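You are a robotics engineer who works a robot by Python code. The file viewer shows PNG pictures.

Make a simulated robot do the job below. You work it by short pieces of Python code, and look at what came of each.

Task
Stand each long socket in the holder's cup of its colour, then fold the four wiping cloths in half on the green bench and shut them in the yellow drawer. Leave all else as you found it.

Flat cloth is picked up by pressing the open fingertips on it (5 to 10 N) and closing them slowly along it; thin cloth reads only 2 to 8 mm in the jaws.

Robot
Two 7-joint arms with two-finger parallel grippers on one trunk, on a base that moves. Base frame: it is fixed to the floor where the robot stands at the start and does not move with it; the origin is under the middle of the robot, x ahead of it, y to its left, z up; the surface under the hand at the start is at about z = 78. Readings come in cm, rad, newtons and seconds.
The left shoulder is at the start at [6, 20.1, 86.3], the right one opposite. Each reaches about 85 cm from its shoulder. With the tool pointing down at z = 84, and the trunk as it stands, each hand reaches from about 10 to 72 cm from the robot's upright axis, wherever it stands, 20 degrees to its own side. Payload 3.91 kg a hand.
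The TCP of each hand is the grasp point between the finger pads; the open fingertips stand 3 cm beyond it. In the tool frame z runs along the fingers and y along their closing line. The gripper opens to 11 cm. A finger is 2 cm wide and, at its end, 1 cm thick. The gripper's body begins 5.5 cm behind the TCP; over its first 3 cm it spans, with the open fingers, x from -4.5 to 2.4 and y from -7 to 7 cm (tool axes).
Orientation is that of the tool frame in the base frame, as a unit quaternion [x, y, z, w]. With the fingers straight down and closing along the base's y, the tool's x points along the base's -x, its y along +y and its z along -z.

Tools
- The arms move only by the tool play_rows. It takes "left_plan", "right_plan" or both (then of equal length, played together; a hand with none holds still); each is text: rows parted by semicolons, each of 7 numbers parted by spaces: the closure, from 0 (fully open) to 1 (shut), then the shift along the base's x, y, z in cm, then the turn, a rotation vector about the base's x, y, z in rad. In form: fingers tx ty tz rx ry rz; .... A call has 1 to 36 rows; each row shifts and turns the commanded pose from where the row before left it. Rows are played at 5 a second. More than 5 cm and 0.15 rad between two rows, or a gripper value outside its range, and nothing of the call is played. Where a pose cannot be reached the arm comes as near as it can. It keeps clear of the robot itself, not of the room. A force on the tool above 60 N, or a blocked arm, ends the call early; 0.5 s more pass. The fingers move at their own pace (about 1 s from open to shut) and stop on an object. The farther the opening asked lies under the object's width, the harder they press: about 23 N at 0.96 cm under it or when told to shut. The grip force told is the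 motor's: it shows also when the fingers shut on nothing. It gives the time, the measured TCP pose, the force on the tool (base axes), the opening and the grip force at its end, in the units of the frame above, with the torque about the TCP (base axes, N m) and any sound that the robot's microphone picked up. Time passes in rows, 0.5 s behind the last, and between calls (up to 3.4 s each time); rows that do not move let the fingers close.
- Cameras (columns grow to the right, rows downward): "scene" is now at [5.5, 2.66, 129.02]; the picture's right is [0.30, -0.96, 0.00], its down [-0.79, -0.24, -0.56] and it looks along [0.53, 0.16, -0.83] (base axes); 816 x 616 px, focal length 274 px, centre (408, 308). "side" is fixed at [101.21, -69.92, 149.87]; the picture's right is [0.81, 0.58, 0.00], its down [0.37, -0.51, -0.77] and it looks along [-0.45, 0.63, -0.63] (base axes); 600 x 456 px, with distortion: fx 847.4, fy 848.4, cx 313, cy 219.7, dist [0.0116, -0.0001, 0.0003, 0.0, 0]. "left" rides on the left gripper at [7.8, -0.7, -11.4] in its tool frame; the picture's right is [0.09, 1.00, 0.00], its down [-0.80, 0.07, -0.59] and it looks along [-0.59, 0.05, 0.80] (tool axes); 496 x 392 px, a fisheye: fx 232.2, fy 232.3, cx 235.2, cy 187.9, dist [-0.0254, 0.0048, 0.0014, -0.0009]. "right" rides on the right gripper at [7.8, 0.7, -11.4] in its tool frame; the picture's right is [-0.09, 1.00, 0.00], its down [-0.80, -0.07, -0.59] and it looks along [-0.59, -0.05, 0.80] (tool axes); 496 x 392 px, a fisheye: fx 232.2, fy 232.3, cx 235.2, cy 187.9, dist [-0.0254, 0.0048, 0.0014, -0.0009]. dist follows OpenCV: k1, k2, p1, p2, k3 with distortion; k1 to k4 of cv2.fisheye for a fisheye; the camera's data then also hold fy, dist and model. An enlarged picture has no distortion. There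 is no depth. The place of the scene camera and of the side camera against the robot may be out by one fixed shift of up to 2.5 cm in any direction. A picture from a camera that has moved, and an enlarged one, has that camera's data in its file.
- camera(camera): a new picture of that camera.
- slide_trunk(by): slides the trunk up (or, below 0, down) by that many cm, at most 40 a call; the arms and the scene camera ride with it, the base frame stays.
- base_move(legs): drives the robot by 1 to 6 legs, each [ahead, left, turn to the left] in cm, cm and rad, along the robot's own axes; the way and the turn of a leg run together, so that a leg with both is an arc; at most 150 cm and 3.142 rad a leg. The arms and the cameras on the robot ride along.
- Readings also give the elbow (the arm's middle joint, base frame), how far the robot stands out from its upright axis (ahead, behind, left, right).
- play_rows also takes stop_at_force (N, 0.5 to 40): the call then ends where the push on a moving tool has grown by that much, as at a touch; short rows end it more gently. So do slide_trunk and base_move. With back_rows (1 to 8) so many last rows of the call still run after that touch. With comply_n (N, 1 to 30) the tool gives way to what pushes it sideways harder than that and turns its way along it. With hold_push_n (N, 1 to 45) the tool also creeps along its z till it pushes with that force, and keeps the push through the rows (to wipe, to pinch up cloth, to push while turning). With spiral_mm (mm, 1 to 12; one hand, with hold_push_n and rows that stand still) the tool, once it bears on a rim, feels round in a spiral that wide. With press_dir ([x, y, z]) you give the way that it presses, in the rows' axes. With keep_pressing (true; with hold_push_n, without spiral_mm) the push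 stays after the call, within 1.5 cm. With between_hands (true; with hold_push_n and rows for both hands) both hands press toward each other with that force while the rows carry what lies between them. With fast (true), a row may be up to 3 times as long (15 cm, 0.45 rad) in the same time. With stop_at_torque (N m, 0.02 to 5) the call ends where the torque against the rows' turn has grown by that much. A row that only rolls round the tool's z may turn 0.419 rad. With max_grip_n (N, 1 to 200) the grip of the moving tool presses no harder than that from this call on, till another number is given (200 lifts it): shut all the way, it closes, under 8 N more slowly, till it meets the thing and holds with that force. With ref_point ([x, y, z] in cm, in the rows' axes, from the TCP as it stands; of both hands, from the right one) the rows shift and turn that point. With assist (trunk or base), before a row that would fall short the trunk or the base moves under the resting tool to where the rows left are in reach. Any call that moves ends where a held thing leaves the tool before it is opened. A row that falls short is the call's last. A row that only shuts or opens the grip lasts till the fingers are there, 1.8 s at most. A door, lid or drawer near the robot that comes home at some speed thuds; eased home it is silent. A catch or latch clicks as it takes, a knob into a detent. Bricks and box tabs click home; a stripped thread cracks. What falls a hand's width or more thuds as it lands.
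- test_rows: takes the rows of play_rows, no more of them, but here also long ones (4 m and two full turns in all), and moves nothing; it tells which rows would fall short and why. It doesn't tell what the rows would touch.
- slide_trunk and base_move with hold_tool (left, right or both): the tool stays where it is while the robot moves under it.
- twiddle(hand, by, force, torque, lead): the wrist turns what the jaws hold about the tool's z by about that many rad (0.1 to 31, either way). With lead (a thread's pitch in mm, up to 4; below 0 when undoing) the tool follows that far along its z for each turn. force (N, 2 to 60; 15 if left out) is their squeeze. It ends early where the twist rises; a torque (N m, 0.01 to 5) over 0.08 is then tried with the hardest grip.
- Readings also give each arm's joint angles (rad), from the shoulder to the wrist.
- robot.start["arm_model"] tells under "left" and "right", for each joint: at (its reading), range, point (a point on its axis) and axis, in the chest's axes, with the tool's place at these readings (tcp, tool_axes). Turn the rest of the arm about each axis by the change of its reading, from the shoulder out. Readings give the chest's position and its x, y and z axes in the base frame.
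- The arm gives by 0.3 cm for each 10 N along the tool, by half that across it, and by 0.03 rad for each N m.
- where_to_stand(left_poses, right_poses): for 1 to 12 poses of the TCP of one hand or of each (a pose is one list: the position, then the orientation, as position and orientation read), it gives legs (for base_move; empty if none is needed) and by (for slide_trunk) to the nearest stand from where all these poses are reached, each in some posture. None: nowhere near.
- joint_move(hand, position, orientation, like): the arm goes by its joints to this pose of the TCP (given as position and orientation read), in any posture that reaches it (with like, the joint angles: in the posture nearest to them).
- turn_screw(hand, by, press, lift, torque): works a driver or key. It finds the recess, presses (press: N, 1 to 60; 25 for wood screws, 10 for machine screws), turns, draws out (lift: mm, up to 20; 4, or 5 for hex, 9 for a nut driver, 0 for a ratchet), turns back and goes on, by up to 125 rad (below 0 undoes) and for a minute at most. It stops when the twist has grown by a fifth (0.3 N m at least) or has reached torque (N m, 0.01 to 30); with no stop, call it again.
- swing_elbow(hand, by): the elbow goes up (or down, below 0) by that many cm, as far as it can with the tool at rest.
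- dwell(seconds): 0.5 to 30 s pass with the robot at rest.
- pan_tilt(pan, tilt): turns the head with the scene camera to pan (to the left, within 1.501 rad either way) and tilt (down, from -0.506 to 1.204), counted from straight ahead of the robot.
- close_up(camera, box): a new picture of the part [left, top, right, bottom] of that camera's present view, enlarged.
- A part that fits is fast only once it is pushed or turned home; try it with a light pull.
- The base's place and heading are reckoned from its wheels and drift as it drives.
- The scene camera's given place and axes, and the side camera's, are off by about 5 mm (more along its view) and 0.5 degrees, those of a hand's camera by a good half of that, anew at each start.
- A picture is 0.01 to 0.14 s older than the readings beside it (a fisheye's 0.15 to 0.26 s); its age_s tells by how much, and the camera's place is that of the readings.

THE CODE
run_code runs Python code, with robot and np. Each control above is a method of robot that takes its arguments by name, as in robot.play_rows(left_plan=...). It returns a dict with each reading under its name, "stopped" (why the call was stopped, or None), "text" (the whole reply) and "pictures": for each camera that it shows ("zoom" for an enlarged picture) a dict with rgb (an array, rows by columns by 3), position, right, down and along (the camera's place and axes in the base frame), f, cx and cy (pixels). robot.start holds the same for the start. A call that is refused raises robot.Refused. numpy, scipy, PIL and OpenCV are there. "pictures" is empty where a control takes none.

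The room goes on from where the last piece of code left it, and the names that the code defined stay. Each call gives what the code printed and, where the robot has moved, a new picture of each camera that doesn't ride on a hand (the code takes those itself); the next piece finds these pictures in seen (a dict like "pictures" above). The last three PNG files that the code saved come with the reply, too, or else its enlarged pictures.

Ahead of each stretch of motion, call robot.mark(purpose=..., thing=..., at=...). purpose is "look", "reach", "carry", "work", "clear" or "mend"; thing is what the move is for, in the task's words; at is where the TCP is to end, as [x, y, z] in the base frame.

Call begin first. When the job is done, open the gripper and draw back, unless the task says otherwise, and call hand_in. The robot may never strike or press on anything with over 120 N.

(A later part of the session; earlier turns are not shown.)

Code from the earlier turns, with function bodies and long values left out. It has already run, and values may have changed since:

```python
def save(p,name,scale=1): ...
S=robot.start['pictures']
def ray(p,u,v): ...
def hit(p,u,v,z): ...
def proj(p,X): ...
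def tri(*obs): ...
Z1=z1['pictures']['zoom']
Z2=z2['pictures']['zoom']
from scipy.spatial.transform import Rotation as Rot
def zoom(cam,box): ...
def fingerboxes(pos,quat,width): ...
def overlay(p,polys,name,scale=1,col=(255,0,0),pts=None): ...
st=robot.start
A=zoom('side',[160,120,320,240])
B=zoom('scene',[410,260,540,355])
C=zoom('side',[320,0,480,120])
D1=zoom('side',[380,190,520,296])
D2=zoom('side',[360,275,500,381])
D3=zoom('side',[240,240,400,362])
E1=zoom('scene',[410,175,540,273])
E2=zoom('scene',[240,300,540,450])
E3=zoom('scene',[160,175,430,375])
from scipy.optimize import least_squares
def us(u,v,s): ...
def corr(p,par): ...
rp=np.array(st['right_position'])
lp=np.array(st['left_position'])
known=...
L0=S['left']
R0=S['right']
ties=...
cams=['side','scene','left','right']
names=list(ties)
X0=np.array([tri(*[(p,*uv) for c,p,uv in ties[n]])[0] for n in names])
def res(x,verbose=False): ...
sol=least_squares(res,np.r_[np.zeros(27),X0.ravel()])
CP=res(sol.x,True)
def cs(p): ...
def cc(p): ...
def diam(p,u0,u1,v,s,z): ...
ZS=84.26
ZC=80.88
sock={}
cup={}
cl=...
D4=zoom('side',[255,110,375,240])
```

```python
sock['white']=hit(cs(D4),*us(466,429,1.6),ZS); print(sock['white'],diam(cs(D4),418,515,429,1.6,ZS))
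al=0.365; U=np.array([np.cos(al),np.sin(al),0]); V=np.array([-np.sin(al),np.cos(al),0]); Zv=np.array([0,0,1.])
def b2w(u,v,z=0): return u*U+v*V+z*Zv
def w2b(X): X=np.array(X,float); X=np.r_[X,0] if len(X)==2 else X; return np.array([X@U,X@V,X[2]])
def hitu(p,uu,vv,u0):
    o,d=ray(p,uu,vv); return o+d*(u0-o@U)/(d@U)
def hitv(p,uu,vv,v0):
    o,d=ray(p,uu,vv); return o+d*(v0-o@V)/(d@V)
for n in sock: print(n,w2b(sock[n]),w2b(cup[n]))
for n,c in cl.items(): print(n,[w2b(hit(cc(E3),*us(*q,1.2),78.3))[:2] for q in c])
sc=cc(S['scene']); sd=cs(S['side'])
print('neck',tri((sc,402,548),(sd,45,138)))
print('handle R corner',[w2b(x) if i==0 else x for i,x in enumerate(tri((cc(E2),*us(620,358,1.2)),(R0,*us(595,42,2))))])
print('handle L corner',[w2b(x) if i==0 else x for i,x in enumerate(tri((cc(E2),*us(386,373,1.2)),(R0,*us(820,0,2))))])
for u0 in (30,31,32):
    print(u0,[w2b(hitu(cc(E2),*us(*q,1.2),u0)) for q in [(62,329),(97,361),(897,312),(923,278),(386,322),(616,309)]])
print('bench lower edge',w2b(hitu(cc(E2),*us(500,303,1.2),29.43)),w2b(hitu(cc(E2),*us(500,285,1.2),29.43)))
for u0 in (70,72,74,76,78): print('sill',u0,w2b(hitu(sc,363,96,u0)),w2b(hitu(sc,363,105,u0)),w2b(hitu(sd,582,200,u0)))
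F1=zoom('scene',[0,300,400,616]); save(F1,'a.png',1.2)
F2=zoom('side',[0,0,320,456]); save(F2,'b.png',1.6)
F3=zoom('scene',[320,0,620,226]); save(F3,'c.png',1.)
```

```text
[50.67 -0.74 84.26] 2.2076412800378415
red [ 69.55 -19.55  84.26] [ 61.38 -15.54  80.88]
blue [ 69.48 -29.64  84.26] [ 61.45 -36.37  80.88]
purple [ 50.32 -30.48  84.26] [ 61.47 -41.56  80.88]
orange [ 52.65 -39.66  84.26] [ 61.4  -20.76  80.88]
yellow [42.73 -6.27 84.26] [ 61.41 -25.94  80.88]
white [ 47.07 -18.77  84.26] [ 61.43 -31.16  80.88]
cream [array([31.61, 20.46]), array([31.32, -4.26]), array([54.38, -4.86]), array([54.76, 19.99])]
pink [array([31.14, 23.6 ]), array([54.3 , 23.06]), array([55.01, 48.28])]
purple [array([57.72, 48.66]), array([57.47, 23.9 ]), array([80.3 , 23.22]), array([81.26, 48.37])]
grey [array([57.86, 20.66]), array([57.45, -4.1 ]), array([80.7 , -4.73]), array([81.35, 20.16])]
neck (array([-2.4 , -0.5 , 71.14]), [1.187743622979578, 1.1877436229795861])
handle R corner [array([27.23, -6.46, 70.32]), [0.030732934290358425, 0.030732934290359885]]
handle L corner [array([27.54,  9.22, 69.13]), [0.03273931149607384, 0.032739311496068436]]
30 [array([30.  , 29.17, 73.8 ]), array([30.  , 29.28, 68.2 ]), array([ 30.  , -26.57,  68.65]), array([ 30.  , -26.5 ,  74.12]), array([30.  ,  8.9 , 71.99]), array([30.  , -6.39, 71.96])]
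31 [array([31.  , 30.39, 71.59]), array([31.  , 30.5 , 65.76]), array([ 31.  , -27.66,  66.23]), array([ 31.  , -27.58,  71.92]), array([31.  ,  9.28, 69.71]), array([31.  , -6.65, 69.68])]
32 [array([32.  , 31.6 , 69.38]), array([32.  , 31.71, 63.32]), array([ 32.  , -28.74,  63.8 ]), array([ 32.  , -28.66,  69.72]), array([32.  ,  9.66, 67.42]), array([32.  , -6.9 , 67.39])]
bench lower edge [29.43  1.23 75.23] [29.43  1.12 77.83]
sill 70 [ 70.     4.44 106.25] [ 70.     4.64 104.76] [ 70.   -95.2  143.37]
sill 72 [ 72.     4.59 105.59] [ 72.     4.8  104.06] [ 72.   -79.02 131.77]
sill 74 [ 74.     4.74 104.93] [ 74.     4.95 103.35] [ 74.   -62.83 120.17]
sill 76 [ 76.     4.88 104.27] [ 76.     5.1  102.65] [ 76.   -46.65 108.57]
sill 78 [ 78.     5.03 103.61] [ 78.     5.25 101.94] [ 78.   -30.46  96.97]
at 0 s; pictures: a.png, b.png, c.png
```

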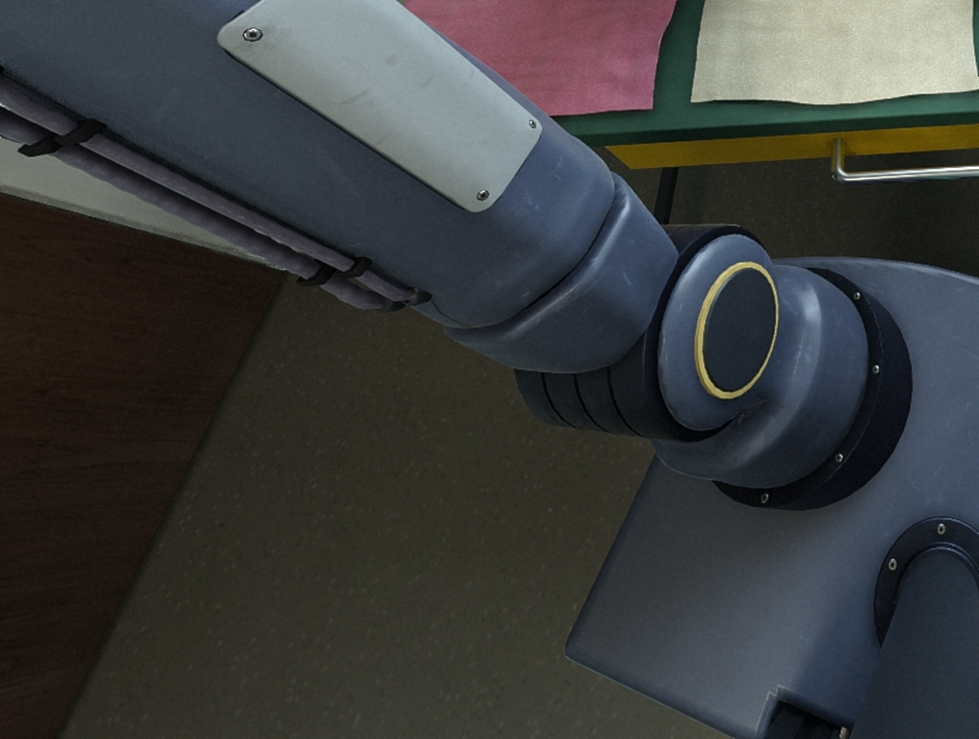

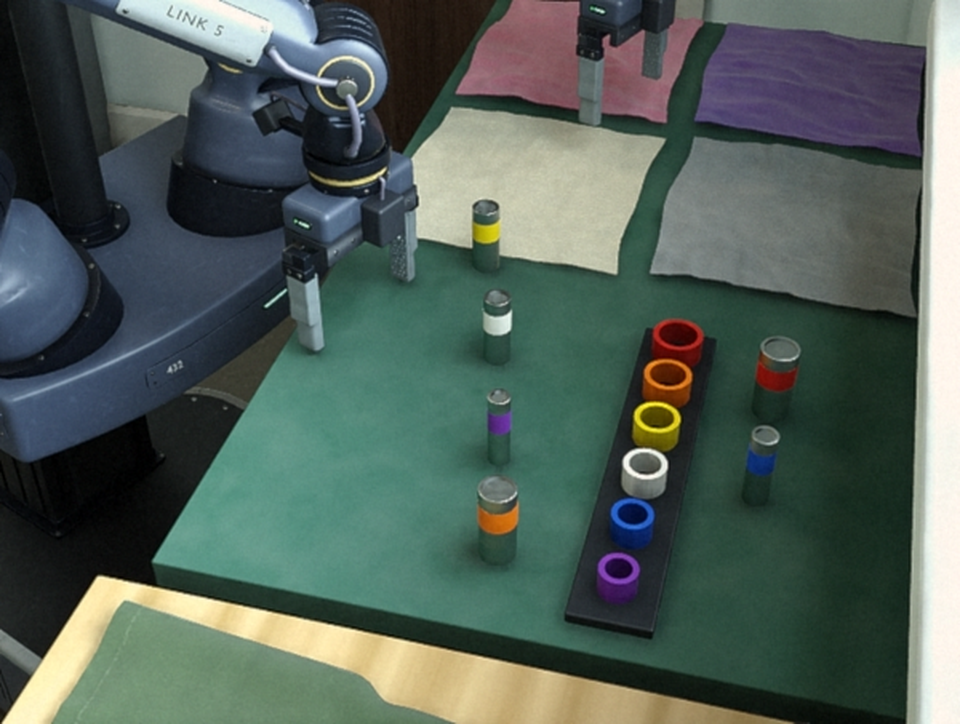

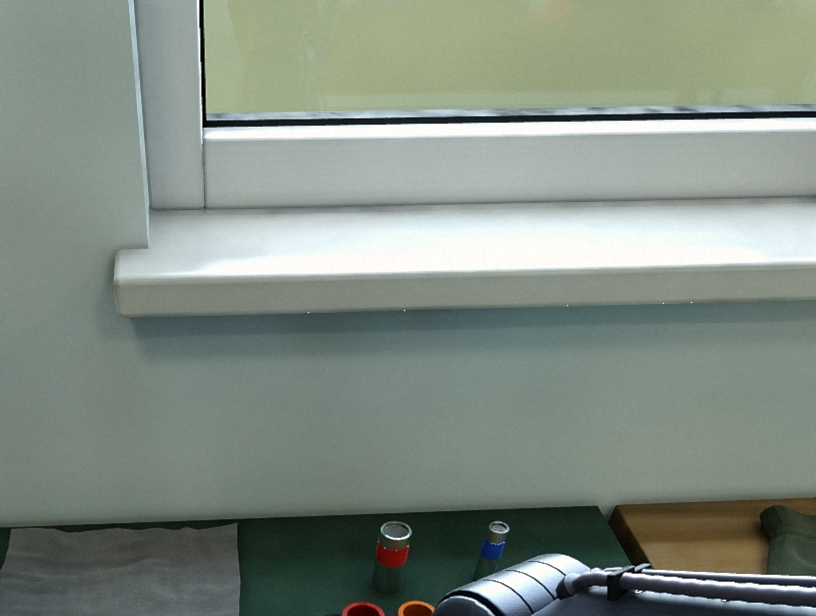

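```python
print('left wall floor line',[w2b(hit(cc(F1),*us(*q,1.2),0)) for q in [(285,280),(170,500),(57,735)]])
for v0 in (52,56,60,64): print(v0,[w2b(hitv(cc(F1),*us(*q,1.2),v0)) for q in [(285,272),(0,192)]])
for z in (68,70): print('chest',z,[hit(sc,*q,z)[:2] for q in [(340,410),(400,415),(450,432),(500,462),(540,490),(243,578)]])
for z in (68,70): print('chest side',z,[hit(sd,*q,z)[:2] for q in [(0,250),(60,228),(120,203),(175,170),(112,74)]])
print('side corner',[w2b(hitu(cs(C),*us(*q,1.5),53)) for q in [(690,0),(686,76)]],[w2b(hitv(cs(C),*us(*q,1.5),60)) for q in [(690,0),(686,76)]])
print('sill',[w2b(hitu(cc(F3),*q,77.3)) for q in [(115,279),(118,316),(800,264),(800,300)]], w2b(hitu(cc(F3),148,248,83)),w2b(hitu(cc(F3),148,248,82)))
print([w2b(hitu(sd,*q,77.3)) for q in [(587,50),(580,250),(573,450)]])
save(zoom('side',[150,0,600,120]),'a.png',1.6)
save(zoom('scene',[0,0,400,300]),'b.png',1.2)
```

```text
left wall floor line [array([ 39.94, 123.34,   0.  ]), array([  6.87, 124.4 ,   0.  ]), array([-18.92, 123.89,   0.  ])]
52 [array([20.75, 52.  , 73.86]), array([20.95, 52.  , 92.33])]
56 [array([21.9 , 56.  , 69.77]), array([22.11, 56.  , 89.65])]
60 [array([23.04, 60.  , 65.67]), array([23.27, 60.  , 86.96])]
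64 [array([24.19, 64.  , 61.57]), array([24.44, 64.  , 84.27])]
chest 68 [array([14.87, 19.52]), array([17.66,  7.24]), array([17.57, -3.35]), array([ 15.24, -13.55]), array([ 12.93, -20.98]), array([-12.91,  23.11])]
chest 70 [array([14.55, 18.93]), array([17.25,  7.06]), array([17.16, -3.18]), array([ 14.91, -13.03]), array([ 12.68, -20.22]), array([-12.3,  22.4])]
chest side 68 [array([ 10.22, -21.9 ]), array([ 13.36, -13.44]), array([16.17, -3.88]), array([17.03,  7.61]), array([-14.53,  23.89])]
chest side 70 [array([ 12.48, -23.12]), array([ 15.54, -14.87]), array([18.28, -5.55]), array([19.12,  5.65]), array([-11.66,  21.53])]
side corner [array([53.  , 63.56, 74.33]), array([53.  , 65.06, 70.66])] [array([53.35, 60.  , 75.92]), array([53.49, 60.  , 73.01])]
sill [array([ 77.3 ,   5.3 , 102.64]), array([ 77.3 ,   5.41, 100.02]), array([ 77.3 , -51.75, 102.56]), array([ 77.3 , -53.46,  99.93])] [ 83.     2.66 102.84] [ 82.     2.62 103.16]
[array([ 77.3 ,  -6.58, 101.4 ]), array([ 77.3 , -43.07, 100.76]), array([ 77.3 , -63.91, 100.26])]
at 0 s; pictures: a.png, b.png
```

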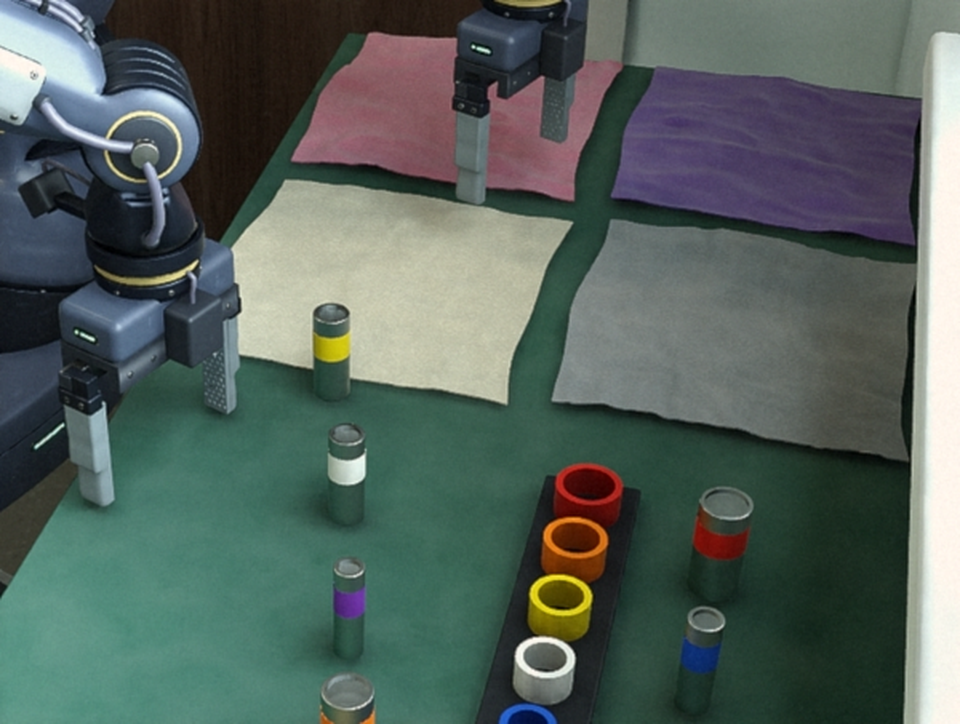

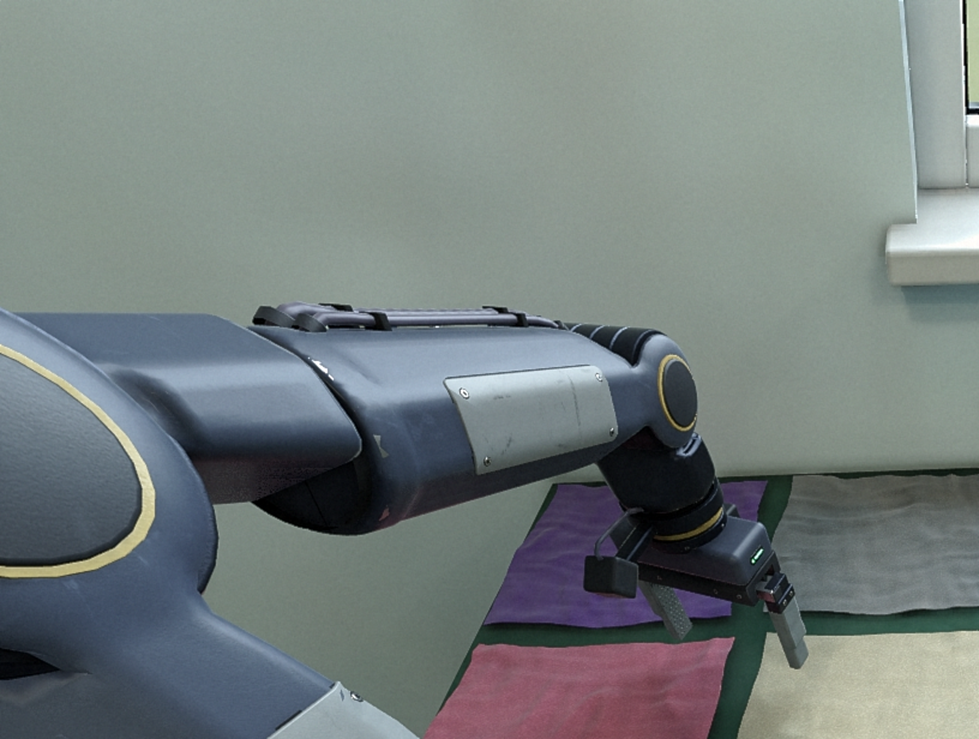

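```python
state=dict(st)
BF=np.array([0.,0.,0.])   # bench frame correction in odometry frame: du,dv,dtheta
def axes():
    a=al+BF[2]; return np.array([np.cos(a),np.sin(a),0]),np.array([-np.sin(a),np.cos(a),0])
def b2w(u,v=None,z=0):
    if v is None: u,v,z=u
    a,b=axes(); return (u+BF[0])*a+(v+BF[1])*b+z*Zv
def w2b(X):
    X=np.array(X,float); X=np.r_[X,0] if len(X)==2 else X; a,b=axes(); return np.array([X@a-BF[0],X@b-BF[1],X[2]])
SOCK={n:w2b(sock[n]) for n in sock}; CUP={n:w2b(cup[n]) for n in cup}
DIA=dict(red=3.0,orange=2.7,yellow=2.45,white=2.2,blue=1.95,purple=1.7)
Q0=Rot.from_quat([0,1,0,0])
def ori(tilt=0,yaw=0,roll=0,spin=0,head=None):
    h=al+BF[2] if head is None else head
    return Rot.from_euler('z',h+yaw)*Rot.from_euler('x',roll)*Rot.from_euler('y',-tilt)*Rot.from_euler('z',spin)*Q0
def clo(w): return float(np.clip(1-w/11,0,1))
grip={'left':0.,'right':0.}
def upd(r):
    for k,v in r.items():
        if k not in('pictures',): state[k]=v
    return r
def pose(h): return np.array(state[h+'_position'],float),Rot.from_quat(state[h+'_orientation'])
def show(r=None,hands=('left','right')):
    if r is not None: print('stopped:',r.get('stopped'))
    for h in hands:
        p,R=pose(h); print(h,'b',w2b(p),'zax',(Rot.from_euler('z',-al-BF[2])*R).as_matrix()[:,2],'w',state[h+'_width'],'gf',state[h+'_grasp_force'],'F',Rot.from_euler('z',-al-BF[2]).apply(state[h+'_force']),'elb',w2b(state[h+'_elbow']))
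def dense(h,wps,rad=3.0,start=None):
    # wps: list of (pos_world, Rot or None, closure or None); corners rounded
    p0,R0=pose(h) if start is None else start[:2]; c0=grip[h] if start is None else start[2]
    P=[p0];Rs=[R0];Cs=[c0]
    for p,R,c in wps:
        P.append(np.array(p,float)); Rs.append(Rs[-1] if R is None else R); Cs.append(Cs[-1] if c is None else c)
    L=[max(np.linalg.norm(P[i+1]-P[i]),25*(Rs[i+1]*Rs[i].inv()).magnitude(),1e-3) for i in range(len(P)-1)]
    s=np.r_[0,np.cumsum(L)]
    from scipy.spatial.transform import Slerp
    sl=Slerp(s,Rot.concatenate(Rs)); P=np.array(P)
    def lin(t): return np.array([np.interp(t,s,P[:,k]) for k in range(3)])
    def f(t):
        t=min(max(t,0),s[-1]); p=lin(t)
        for i in range(1,len(s)-1):
            r=min(rad,L[i-1]/2,L[i]/2)
            if abs(t-s[i])<r:
                w=(t-s[i]+r)/(2*r); p=(1-w)**2*lin(s[i]-r)+2*w*(1-w)*P[i]+w*w*lin(s[i]+r)
        return p,sl(t),float(np.interp(t,s,Cs))
    return f,s[-1]
def prof(n,ease=0.3):
    t=(np.arange(n)+0.5)/n; v=np.minimum(1,np.minimum(t,1-t)/ease+0.08); c=np.cumsum(v); return c/c[-1]
def rows_of(h,poses,start=None):
    p,R=pose(h) if start is None else start[:2]; out=[]
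    for q,Rq,c in poses:
        d=q-p; rv=(Rq*R.inv()).as_rotvec(); out.append([c,*d,*rv]); p,R=q,Rq
    return out
def txt(rows): return '; '.join(' '.join('%.4f'%x for x in r) for r in rows)
def plan(left=None,right=None,speed=3.5,rad=3.0,n=None,ease=0.3):
    fs={h:dense(h,w,rad) for h,w in(('left',left),('right',right)) if w}
    if n is None: n=max(2,int(np.ceil(max(L for f,L in fs.values())/speed/(1-ease*0.85))))
    pr=prof(n,ease)
    return {h:rows_of(h,[f(t*L) for t in pr]) for h,(f,L) in fs.items()}
def play(rows,**kw):
    r=upd(robot.play_rows(**{h+'_plan':txt(v) for h,v in rows.items()},**kw))
    for h,v in rows.items(): grip[h]=v[-1][0]
    return r
def test(rows): return robot.test_rows(**{h+'_plan':txt(v) for h,v in rows.items()})['text']
def go(left=None,right=None,speed=3.5,rad=3.0,n=None,ease=0.3,**kw):
    return play(plan(left,right,speed,rad,n,ease),**kw)
def leg_to(u,v,head=None):
    x,y,th=state['robot x, y, heading']; T=b2w(u,v)[:2]; dth=(al+BF[2] if head is None else head)-th
    d=np.array([[np.cos(th),np.sin(th)],[-np.sin(th),np.cos(th)]])@(T-[x,y])
    if abs(dth)>1e-4:
        Vm=np.array([[np.sin(dth),-(1-np.cos(dth))],[1-np.cos(dth),np.sin(dth)]])/dth; d=np.linalg.solve(Vm,d)
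    return [float(d[0]),float(d[1]),float(dth)]
TILT=0.35
tgt=np.array([SOCK['yellow'][0]-4.5-1.5,SOCK['yellow'][1]-8,90.5])
p,R=pose('right')
pl=plan(right=[(p+[0,0,4],None,None),(tgt,ori(TILT,head=0),clo(5.2))])
print(test(pl))
robot.mark(purpose='reach',thing='yellow socket',at=list(b2w(SOCK['yellow'][0]-1.5,SOCK['yellow'][1],90.5)))
r=play(pl); print(r['text'])
lg=leg_to(4.5,8); print(lg)
r=upd(robot.base_move(legs=[lg])); print(r['text']); show(r)
```

```text
every row is in reach
clock: 2.5
left_position: [39.11, 37.12, 84.82]
left_orientation: [0.0, 1.0, -0.001, -0.001]
left_force: [0.1, 0.0, 0.0]
left_wrist_torque: [0.0, 0.01, 0.0]
left_width: 11.0
left_grasp_force: 0.0
left_joint angles: [0.199, 0.14, -0.087, 1.749, -0.351, 1.175, -0.161]
left_elbow: [10.6, 32.5, 117.4]
right_position: [36.61, -14.32, 90.55]
right_orientation: [-0.001, 0.985, 0.001, 0.174]
right_force: [-0.1, 0.1, -0.1]
right_wrist_torque: [-0.01, -0.02, -0.02]
right_width: 5.22
right_grasp_force: 0.1
right_joint angles: [-0.525, -0.03, -0.005, 2.053, -0.548, 1.035, 0.721]
right_elbow: [5.1, -32.2, 117.9]
right joints allow a turn about the tool's z of: [2.269, -3.665]
trunk travel left (down, up): [-30.7, 28.3]
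robot x, y, heading: [0.07, 0.21, -0.001]
stands out: [44.0, 29.0, 44.0, 40.0]
chest position: [0.09, 0.03, 86.3]
chest axes: [[1.0, 0.0, -0.0011], [0.0, 1.0, -0.0003], [0.0011, 0.0003, 1.0]]
head pan, tilt: [0.3, 0.977]
[2.8782020442566685, 8.5390479129191, 0.366]
clock: 4.3
left_position: [24.41, 57.69, 84.82]
left_orientation: [-0.183, 0.983, -0.001, -0.001]
left_force: [0.1, 0.3, 0.1]
left_wrist_torque: [-0.04, 0.01, 0.0]
left_width: 11.0
left_grasp_force: 0.0
left_joint angles: [0.199, 0.14, -0.087, 1.749, -0.351, 1.175, -0.162]
left_elbow: [-0.5, 43.1, 117.4]
right_position: [40.6, 8.81, 90.58]
right_orientation: [-0.181, 0.968, 0.033, 0.171]
right_force: [-0.1, 0.0, -0.1]
right_wrist_torque: [0.01, -0.02, -0.01]
right_width: 5.22
right_grasp_force: 0.0
right_joint angles: [-0.525, -0.028, -0.005, 2.051, -0.548, 1.035, 0.721]
right_elbow: [17.6, -19.2, 117.9]
trunk travel left (down, up): [-30.7, 28.3]
robot x, y, heading: [1.22, 8.97, 0.372]
stands out: [44.0, 29.0, 44.0, 40.0]
chest position: [1.34, 9.06, 86.3]
chest axes: [[0.9331, 0.3597, -0.0012], [-0.3597, 0.9331, -0.0004], [0.0009, 0.0008, 1.0]]
head pan, tilt: [0.3, 0.977]
stopped: None
left b [43.39 45.18 84.82] zax [-0. -0. -1.] w 11.0 gf 0.0 F [0.2  0.24 0.1 ] elb [ 14.92  40.44 117.4 ]
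right b [41.07 -6.26 90.58] zax [ 0.34  0.   -0.94] w 5.22 gf 0.0 F [-0.09  0.04 -0.1 ] elb [  9.59 -24.22 117.9 ]
at 4 s; pictures: scene, side
```

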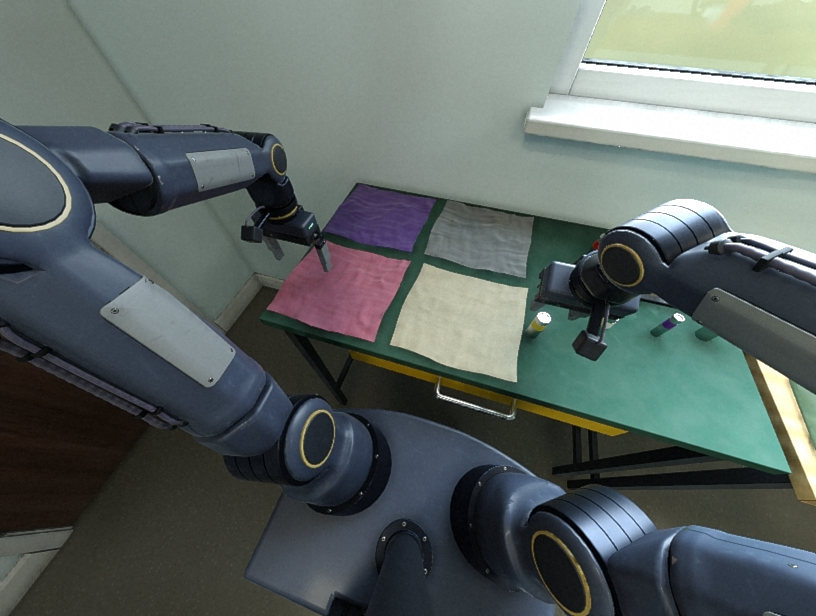

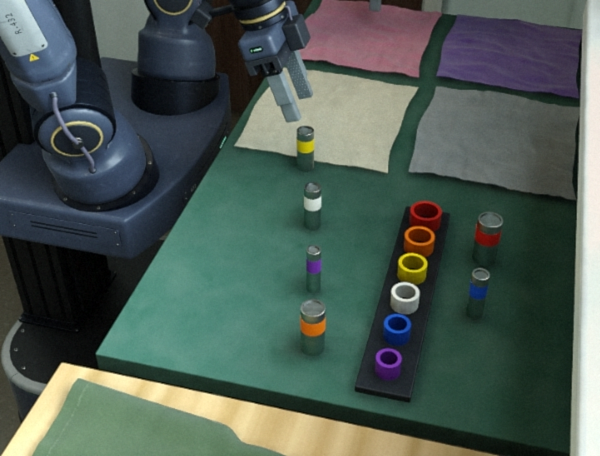

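```python
print(state['clock'], {k:(seen[k]['position'],seen[k]['along']) for k in seen})
def cam(c):
    r=robot.camera(camera=c); upd(r); return r['pictures'][c]
def circ(c,r,n=36):
    t=np.linspace(0,2*np.pi,n,endpoint=False); return np.array(c)+np.stack([r*np.cos(t),r*np.sin(t),0*t],1)
def hfb(h):
    return fingerboxes(state[h+'_position'],state[h+'_orientation'],state[h+'_width'])
Rr=cam('right')
polys=hfb('right')+[circ(b2w(SOCK[n]),DIA[n]/2) for n in SOCK]+[circ(b2w(CUP[n]),DIA[n]/2+0.1) for n in CUP]+[circ(b2w(*SOCK[n][:2],78),DIA[n]/2) for n in SOCK]
G1=zoom('side',[240,60,380,180]); overlay(cs(G1),polys,'a.png',1.5)
G2=zoom('scene',[500,230,740,390]); overlay(cc(G2),polys,'b.png',1.3)
G3=zoom('right',[130,60,350,240]); overlay(G3,polys,'c.png',1.8)
```

```text
4.3 {'scene': (array([  5.41,  13.4 , 129.02]), array([ 0.44,  0.35, -0.83])), 'side': (array([101.21, -69.92, 149.87]), array([-0.45,  0.63, -0.63]))}
at 4 s; pictures: a.png, b.png, c.png
```

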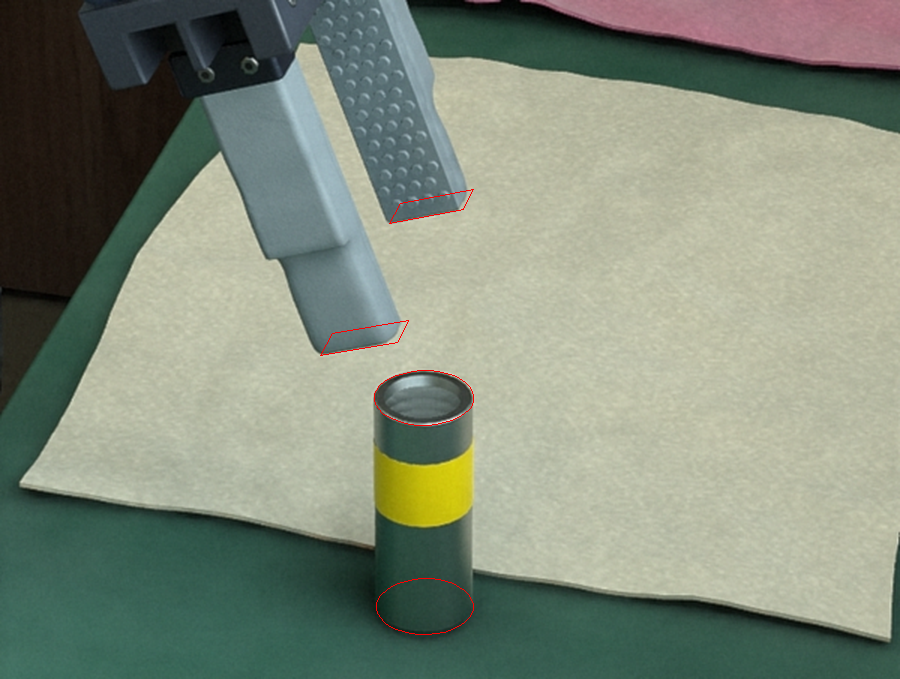

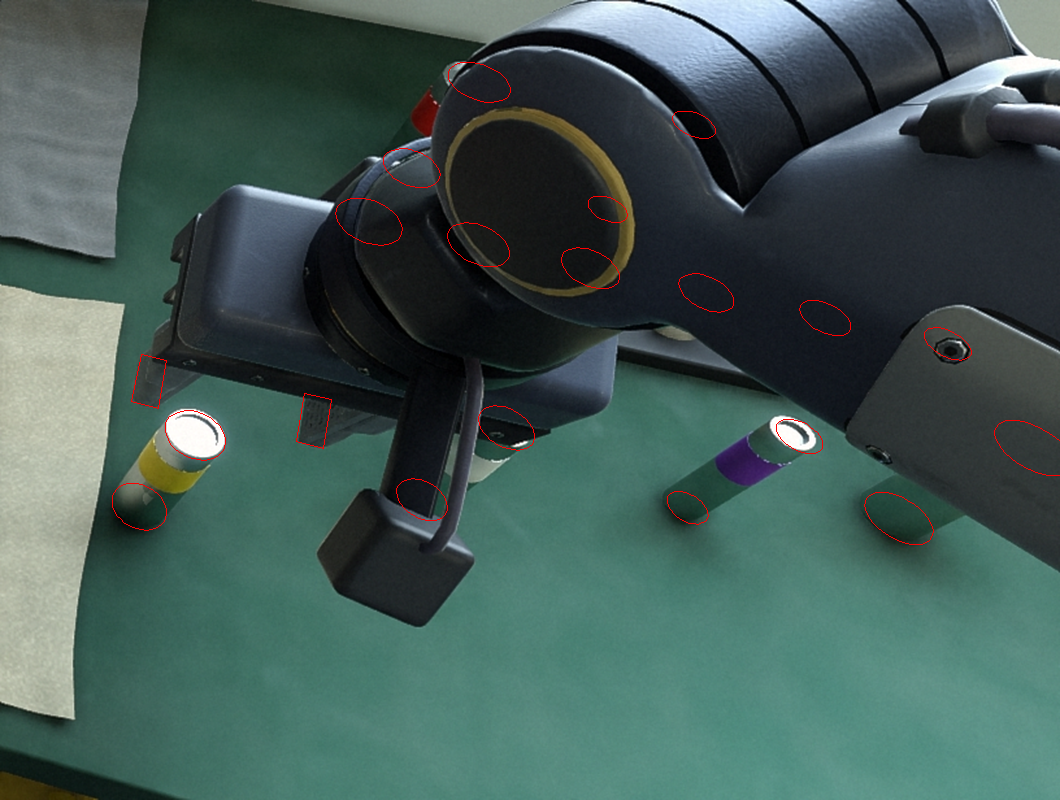

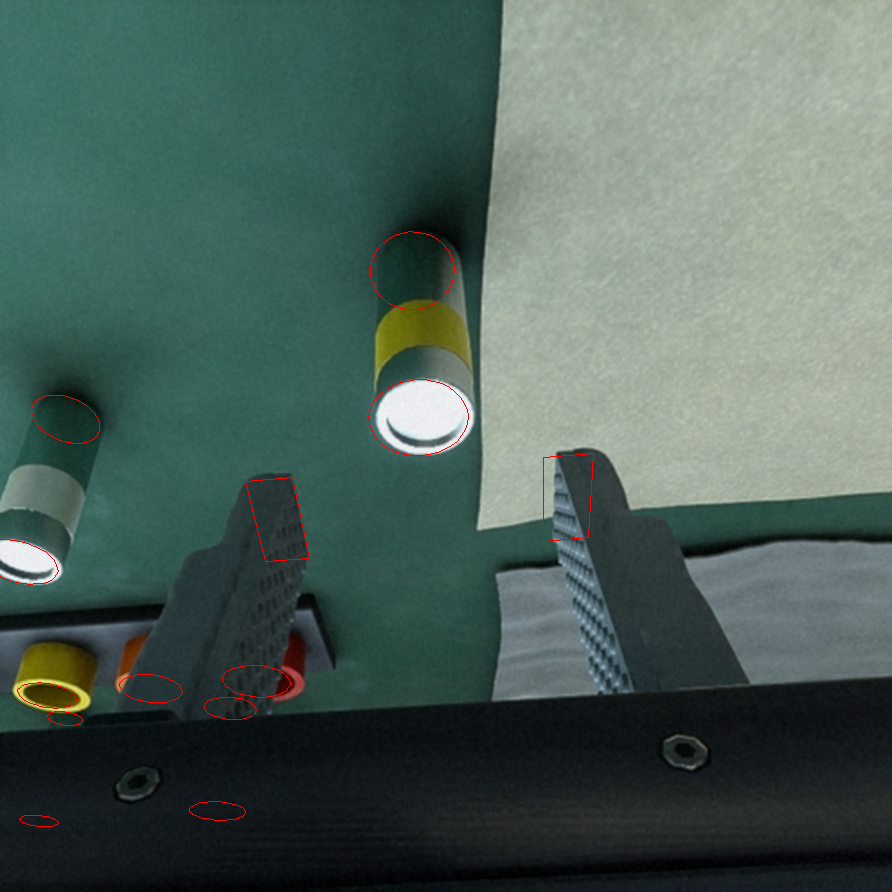

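```python
RS=ori(TILT)
GU=-1.4*np.sin(TILT); GZ=82.8+1.4*np.cos(TILT)
def gpos(n,dz=0,du=0,dv=0): return b2w(SOCK[n][0]+GU+du,SOCK[n][1]+dv,GZ+dz)
COFF=np.array([0.,0.])
def cpos(n,dz,du=0,dv=0): return b2w(CUP[n][0]+GU+du+COFF[0],CUP[n][1]+dv+COFF[1],GZ+dz)
def hold_rows(h,c,n): return {h:[[c,0,0,0,0,0,0]]*n}
def grab(n):
    r=play(hold_rows('right',clo(DIA[n]-1.2),1)); show(r,['right']); return r
robot.mark(purpose='reach',thing='yellow socket',at=list(gpos('yellow')))
r=go(right=[(gpos('yellow',3),RS,clo(4.6)),(gpos('yellow'),RS,None)],speed=2.0); show(r,['right']); print(w2b(gpos('yellow')))
r=grab('yellow')
GP=w2b(pose('right')[0])
assert abs(state['right_width']-DIA['yellow'])<0.5
robot.mark(purpose='carry',thing='yellow socket',at=list(cpos('yellow',0.75)))
r=go(right=[(gpos('yellow',5.8),RS,None),(cpos('yellow',5.8),RS,None),(cpos('yellow',3.35),RS,None)],speed=3.5); show(r,['right']); print(w2b(cpos('yellow',3.35)))
def look_cup(n):
    p,R=pose('right'); G=p+R.apply([0,0,1.4]); bot=G-[0,0,4.8]
    polys=[circ(bot,DIA[n]/2),circ(bot+[0,0,6.26],DIA[n]/2),circ(b2w(CUP[n]),DIA[n]/2+0.1)]
    c=proj(cs(S['side']),b2w(CUP[n])+[0,0,2.5])[0]
    a=zoom('side',[int(c[0]-50),int(c[1]-38),int(c[0]+50),int(c[1]+38)]); overlay(cs(a),polys,'a.png',1.5)
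    pr=cam('right'); c=proj(pr,b2w(CUP[n])+[0,0,1])[0]
    b=zoom('right',[int(c[0]-48),int(c[1]-38),int(c[0]+48),int(c[1]+38)]); overlay(b,polys,'b.png',1.8)
    return a,b
H1,H2=look_cup('yellow')
```

```text
stopped: None
right b [42.22 -6.27 84.12] zax [ 0.34  0.   -0.94] w 4.62 gf 0.1 F [-0.09  0.04  0.  ] elb [ 13.02 -22.53 118.4 ]
[42.25 -6.27 84.12]
stopped: None
right b [42.23 -6.28 84.15] zax [ 0.34  0.   -0.94] w 2.38 gf 22.8 F [ 0.   0.  -0.1] elb [ 13.02 -22.53 118.4 ]
stopped: None
right b [ 60.93 -25.93  87.39] zax [ 0.34 -0.   -0.94] w 2.38 gf 23.0 F [-0.02  0.22 -1.1 ] elb [ 23.9  -22.62 115.51]
[ 60.93 -25.94  87.47]
at 10 s; pictures: scene, side, a.png, b.png
```

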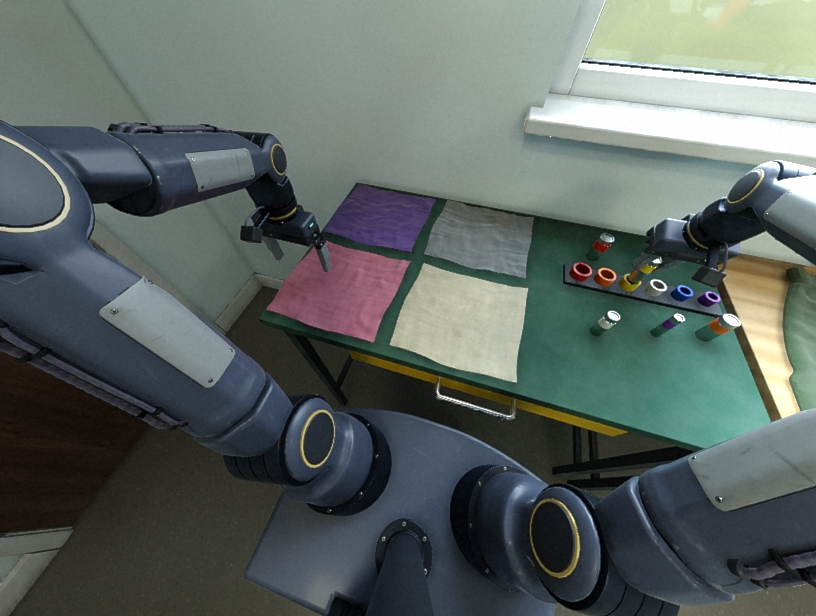

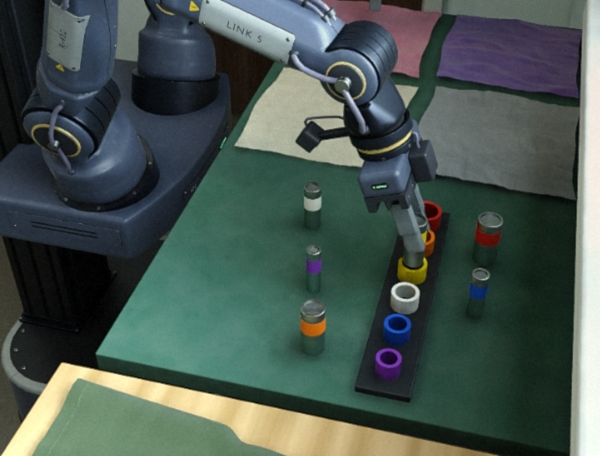

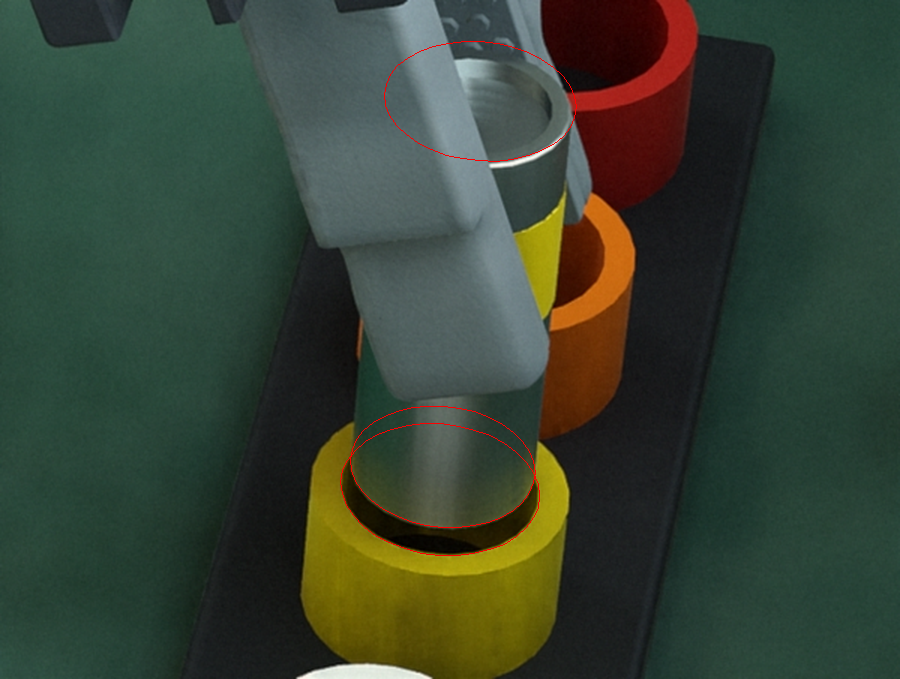

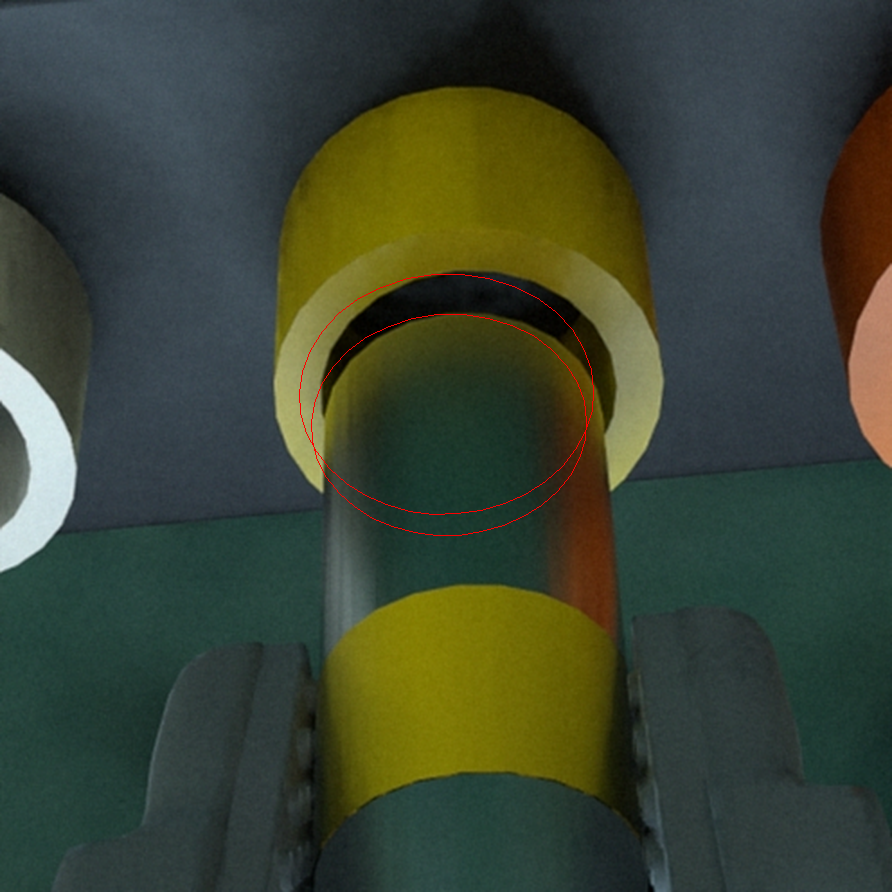

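```python
COFF=np.array([0.0,0.05])
def insert(n,dz=0.6,du=0,dv=0):
    r=go(right=[(cpos(n,2.9,du,dv),RS,None),(cpos(n,dz,du,dv),RS,None)],n=8,rad=0.2,stop_at_force=5); show(r,['right']); print('dz',pose('right')[0][2]-GZ); return r
r=insert('yellow')
H1,H2=look_cup('yellow')
```

```text
stopped: stopped in row 8 (right hand): the force on the tool changed by as much as was asked; the commanded pose now lies on the row's line, as far along as the tool got
right b [ 60.94 -25.94  85.14] zax [ 0.34 -0.   -0.94] w 2.38 gf 22.7 F [ 0.16  0.15 -0.1 ] elb [ 24.5  -22.74 115.2 ]
dz 1.0248782020136673
at 12 s; pictures: scene, side, a.png, b.png
```

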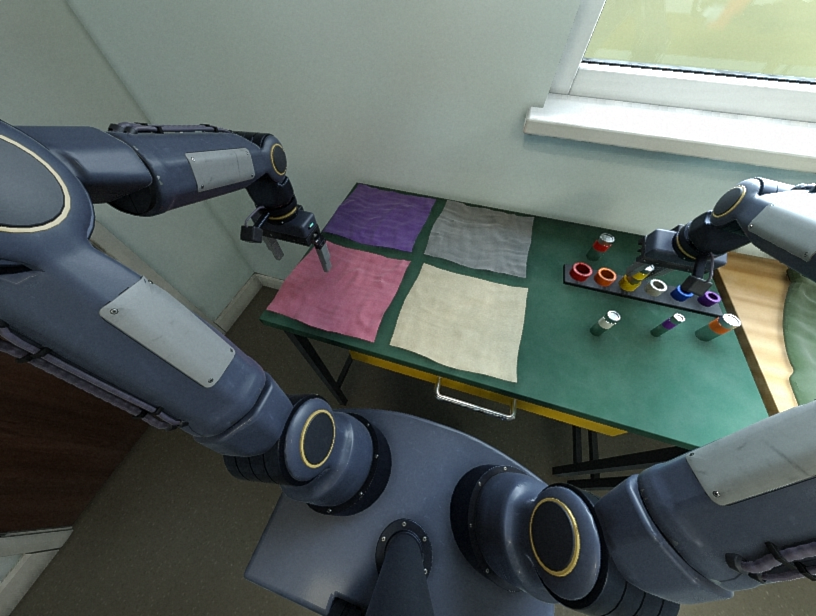

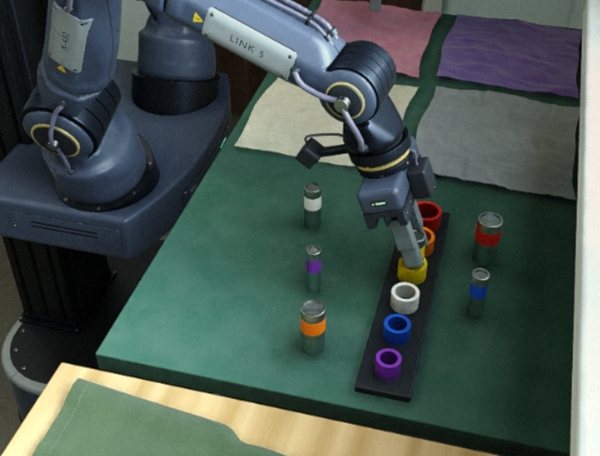

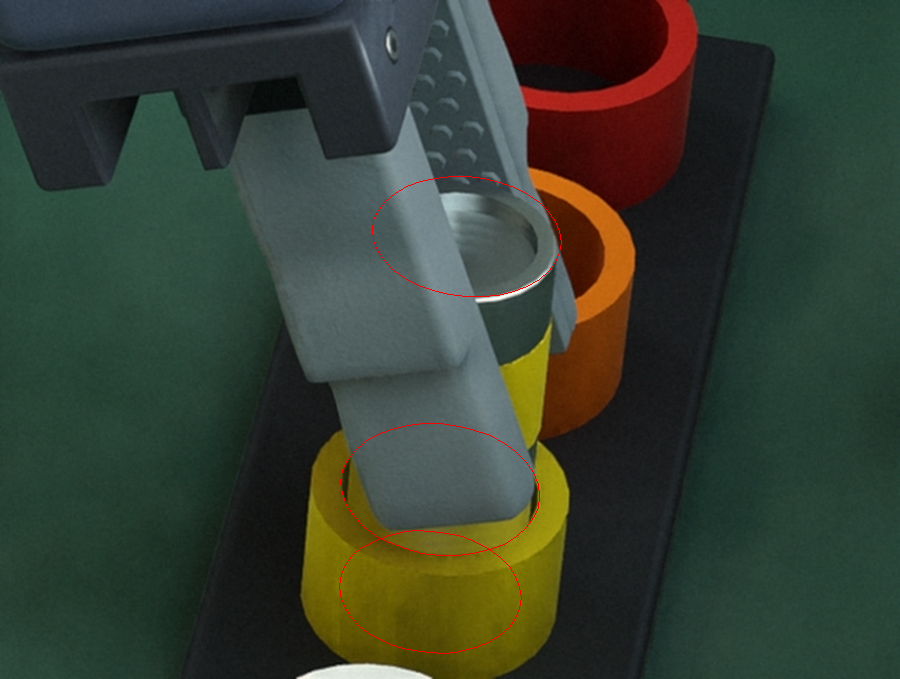

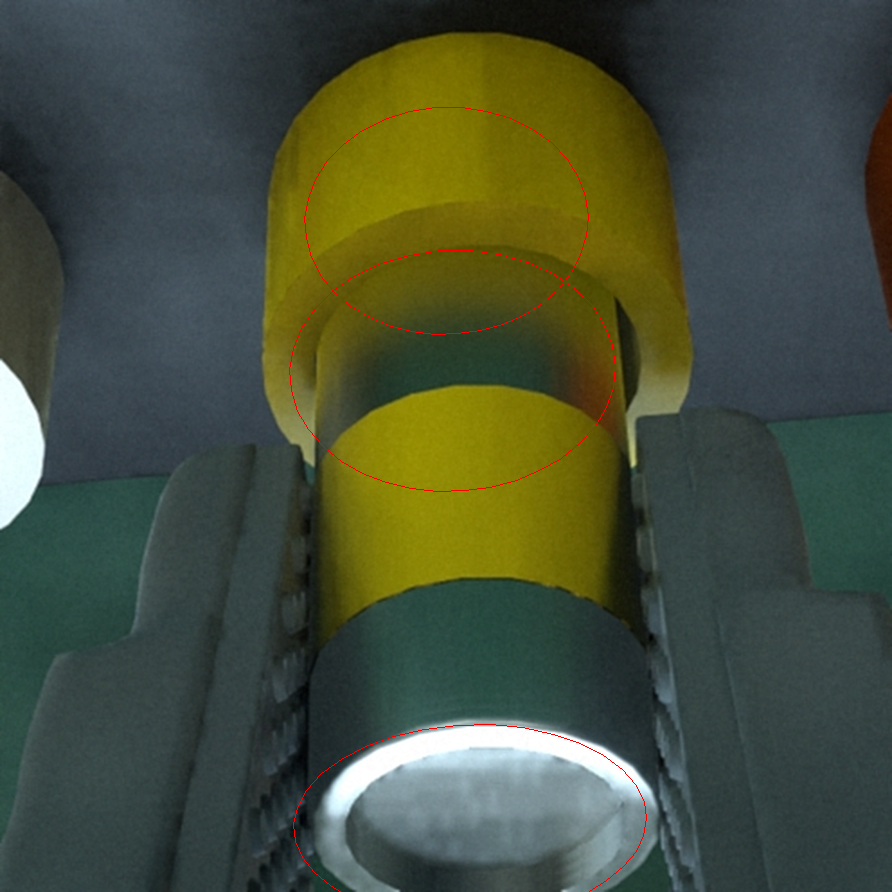

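```python
COFF=np.array([0.0,0.08])
def release(n):
    robot.mark(purpose='clear',thing=n+' socket',at=list(cpos(n,5.5)))
    r=play(hold_rows('right',clo(DIA[n]+1.3),1)); return r
def fetch(n,prev,lift=5.8,via=None,check=True):
    robot.mark(purpose='reach',thing=n+' socket',at=list(gpos(n)))
    pl=plan(right=[(cpos(prev,6.3),RS,None),(gpos(n,6.0),RS,clo(DIA[n]+2.0)),(gpos(n),RS,None)],speed=3.3,rad=2.2)
    t=test(pl); assert 'every row' in t,t
    r=play(pl); show(r,['right']); print(w2b(gpos(n)))
    assert r['stopped'] is None
    grab(n); assert abs(state['right_width']-DIA[n])<0.4
    robot.mark(purpose='carry',thing=n+' socket',at=list(cpos(n,1.0)))
    pl=plan(right=[(gpos(n,lift),RS,None)]+(via or [])+[(cpos(n,lift),RS,None),(cpos(n,3.4),RS,None)],speed=3.3,rad=2.2)
    t=test(pl); assert 'every row' in t,t
    r=play(pl); show(r,['right']); print(w2b(cpos(n,3.4)))
release('yellow')
fetch('white','yellow',via=[(cpos('white',5.8,du=-4.5),RS,None)])
H1,H2=look_cup('white')
```

```text
stopped: None
right b [ 46.54 -18.77  84.05] zax [ 0.34  0.   -0.94] w 4.12 gf 0.3 F [0.04 0.09 0.  ] elb [ 12.25 -23.41 118.1 ]
[ 46.59 -18.77  84.12]
stopped: None
right b [ 46.62 -18.76  84.08] zax [ 0.34  0.   -0.94] w 2.12 gf 23.3 F [-0.24  0.2  -0.1 ] elb [ 12.34 -23.45 118.1 ]
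stopped: None
right b [ 60.91 -31.06  87.49] zax [ 0.34  0.   -0.94] w 2.12 gf 23.4 F [-0.04 -0.09 -0.9 ] elb [ 24.45 -23.69 114.9 ]
[ 60.95 -31.08  87.52]
at 20 s; pictures: scene, side, a.png, b.png
```

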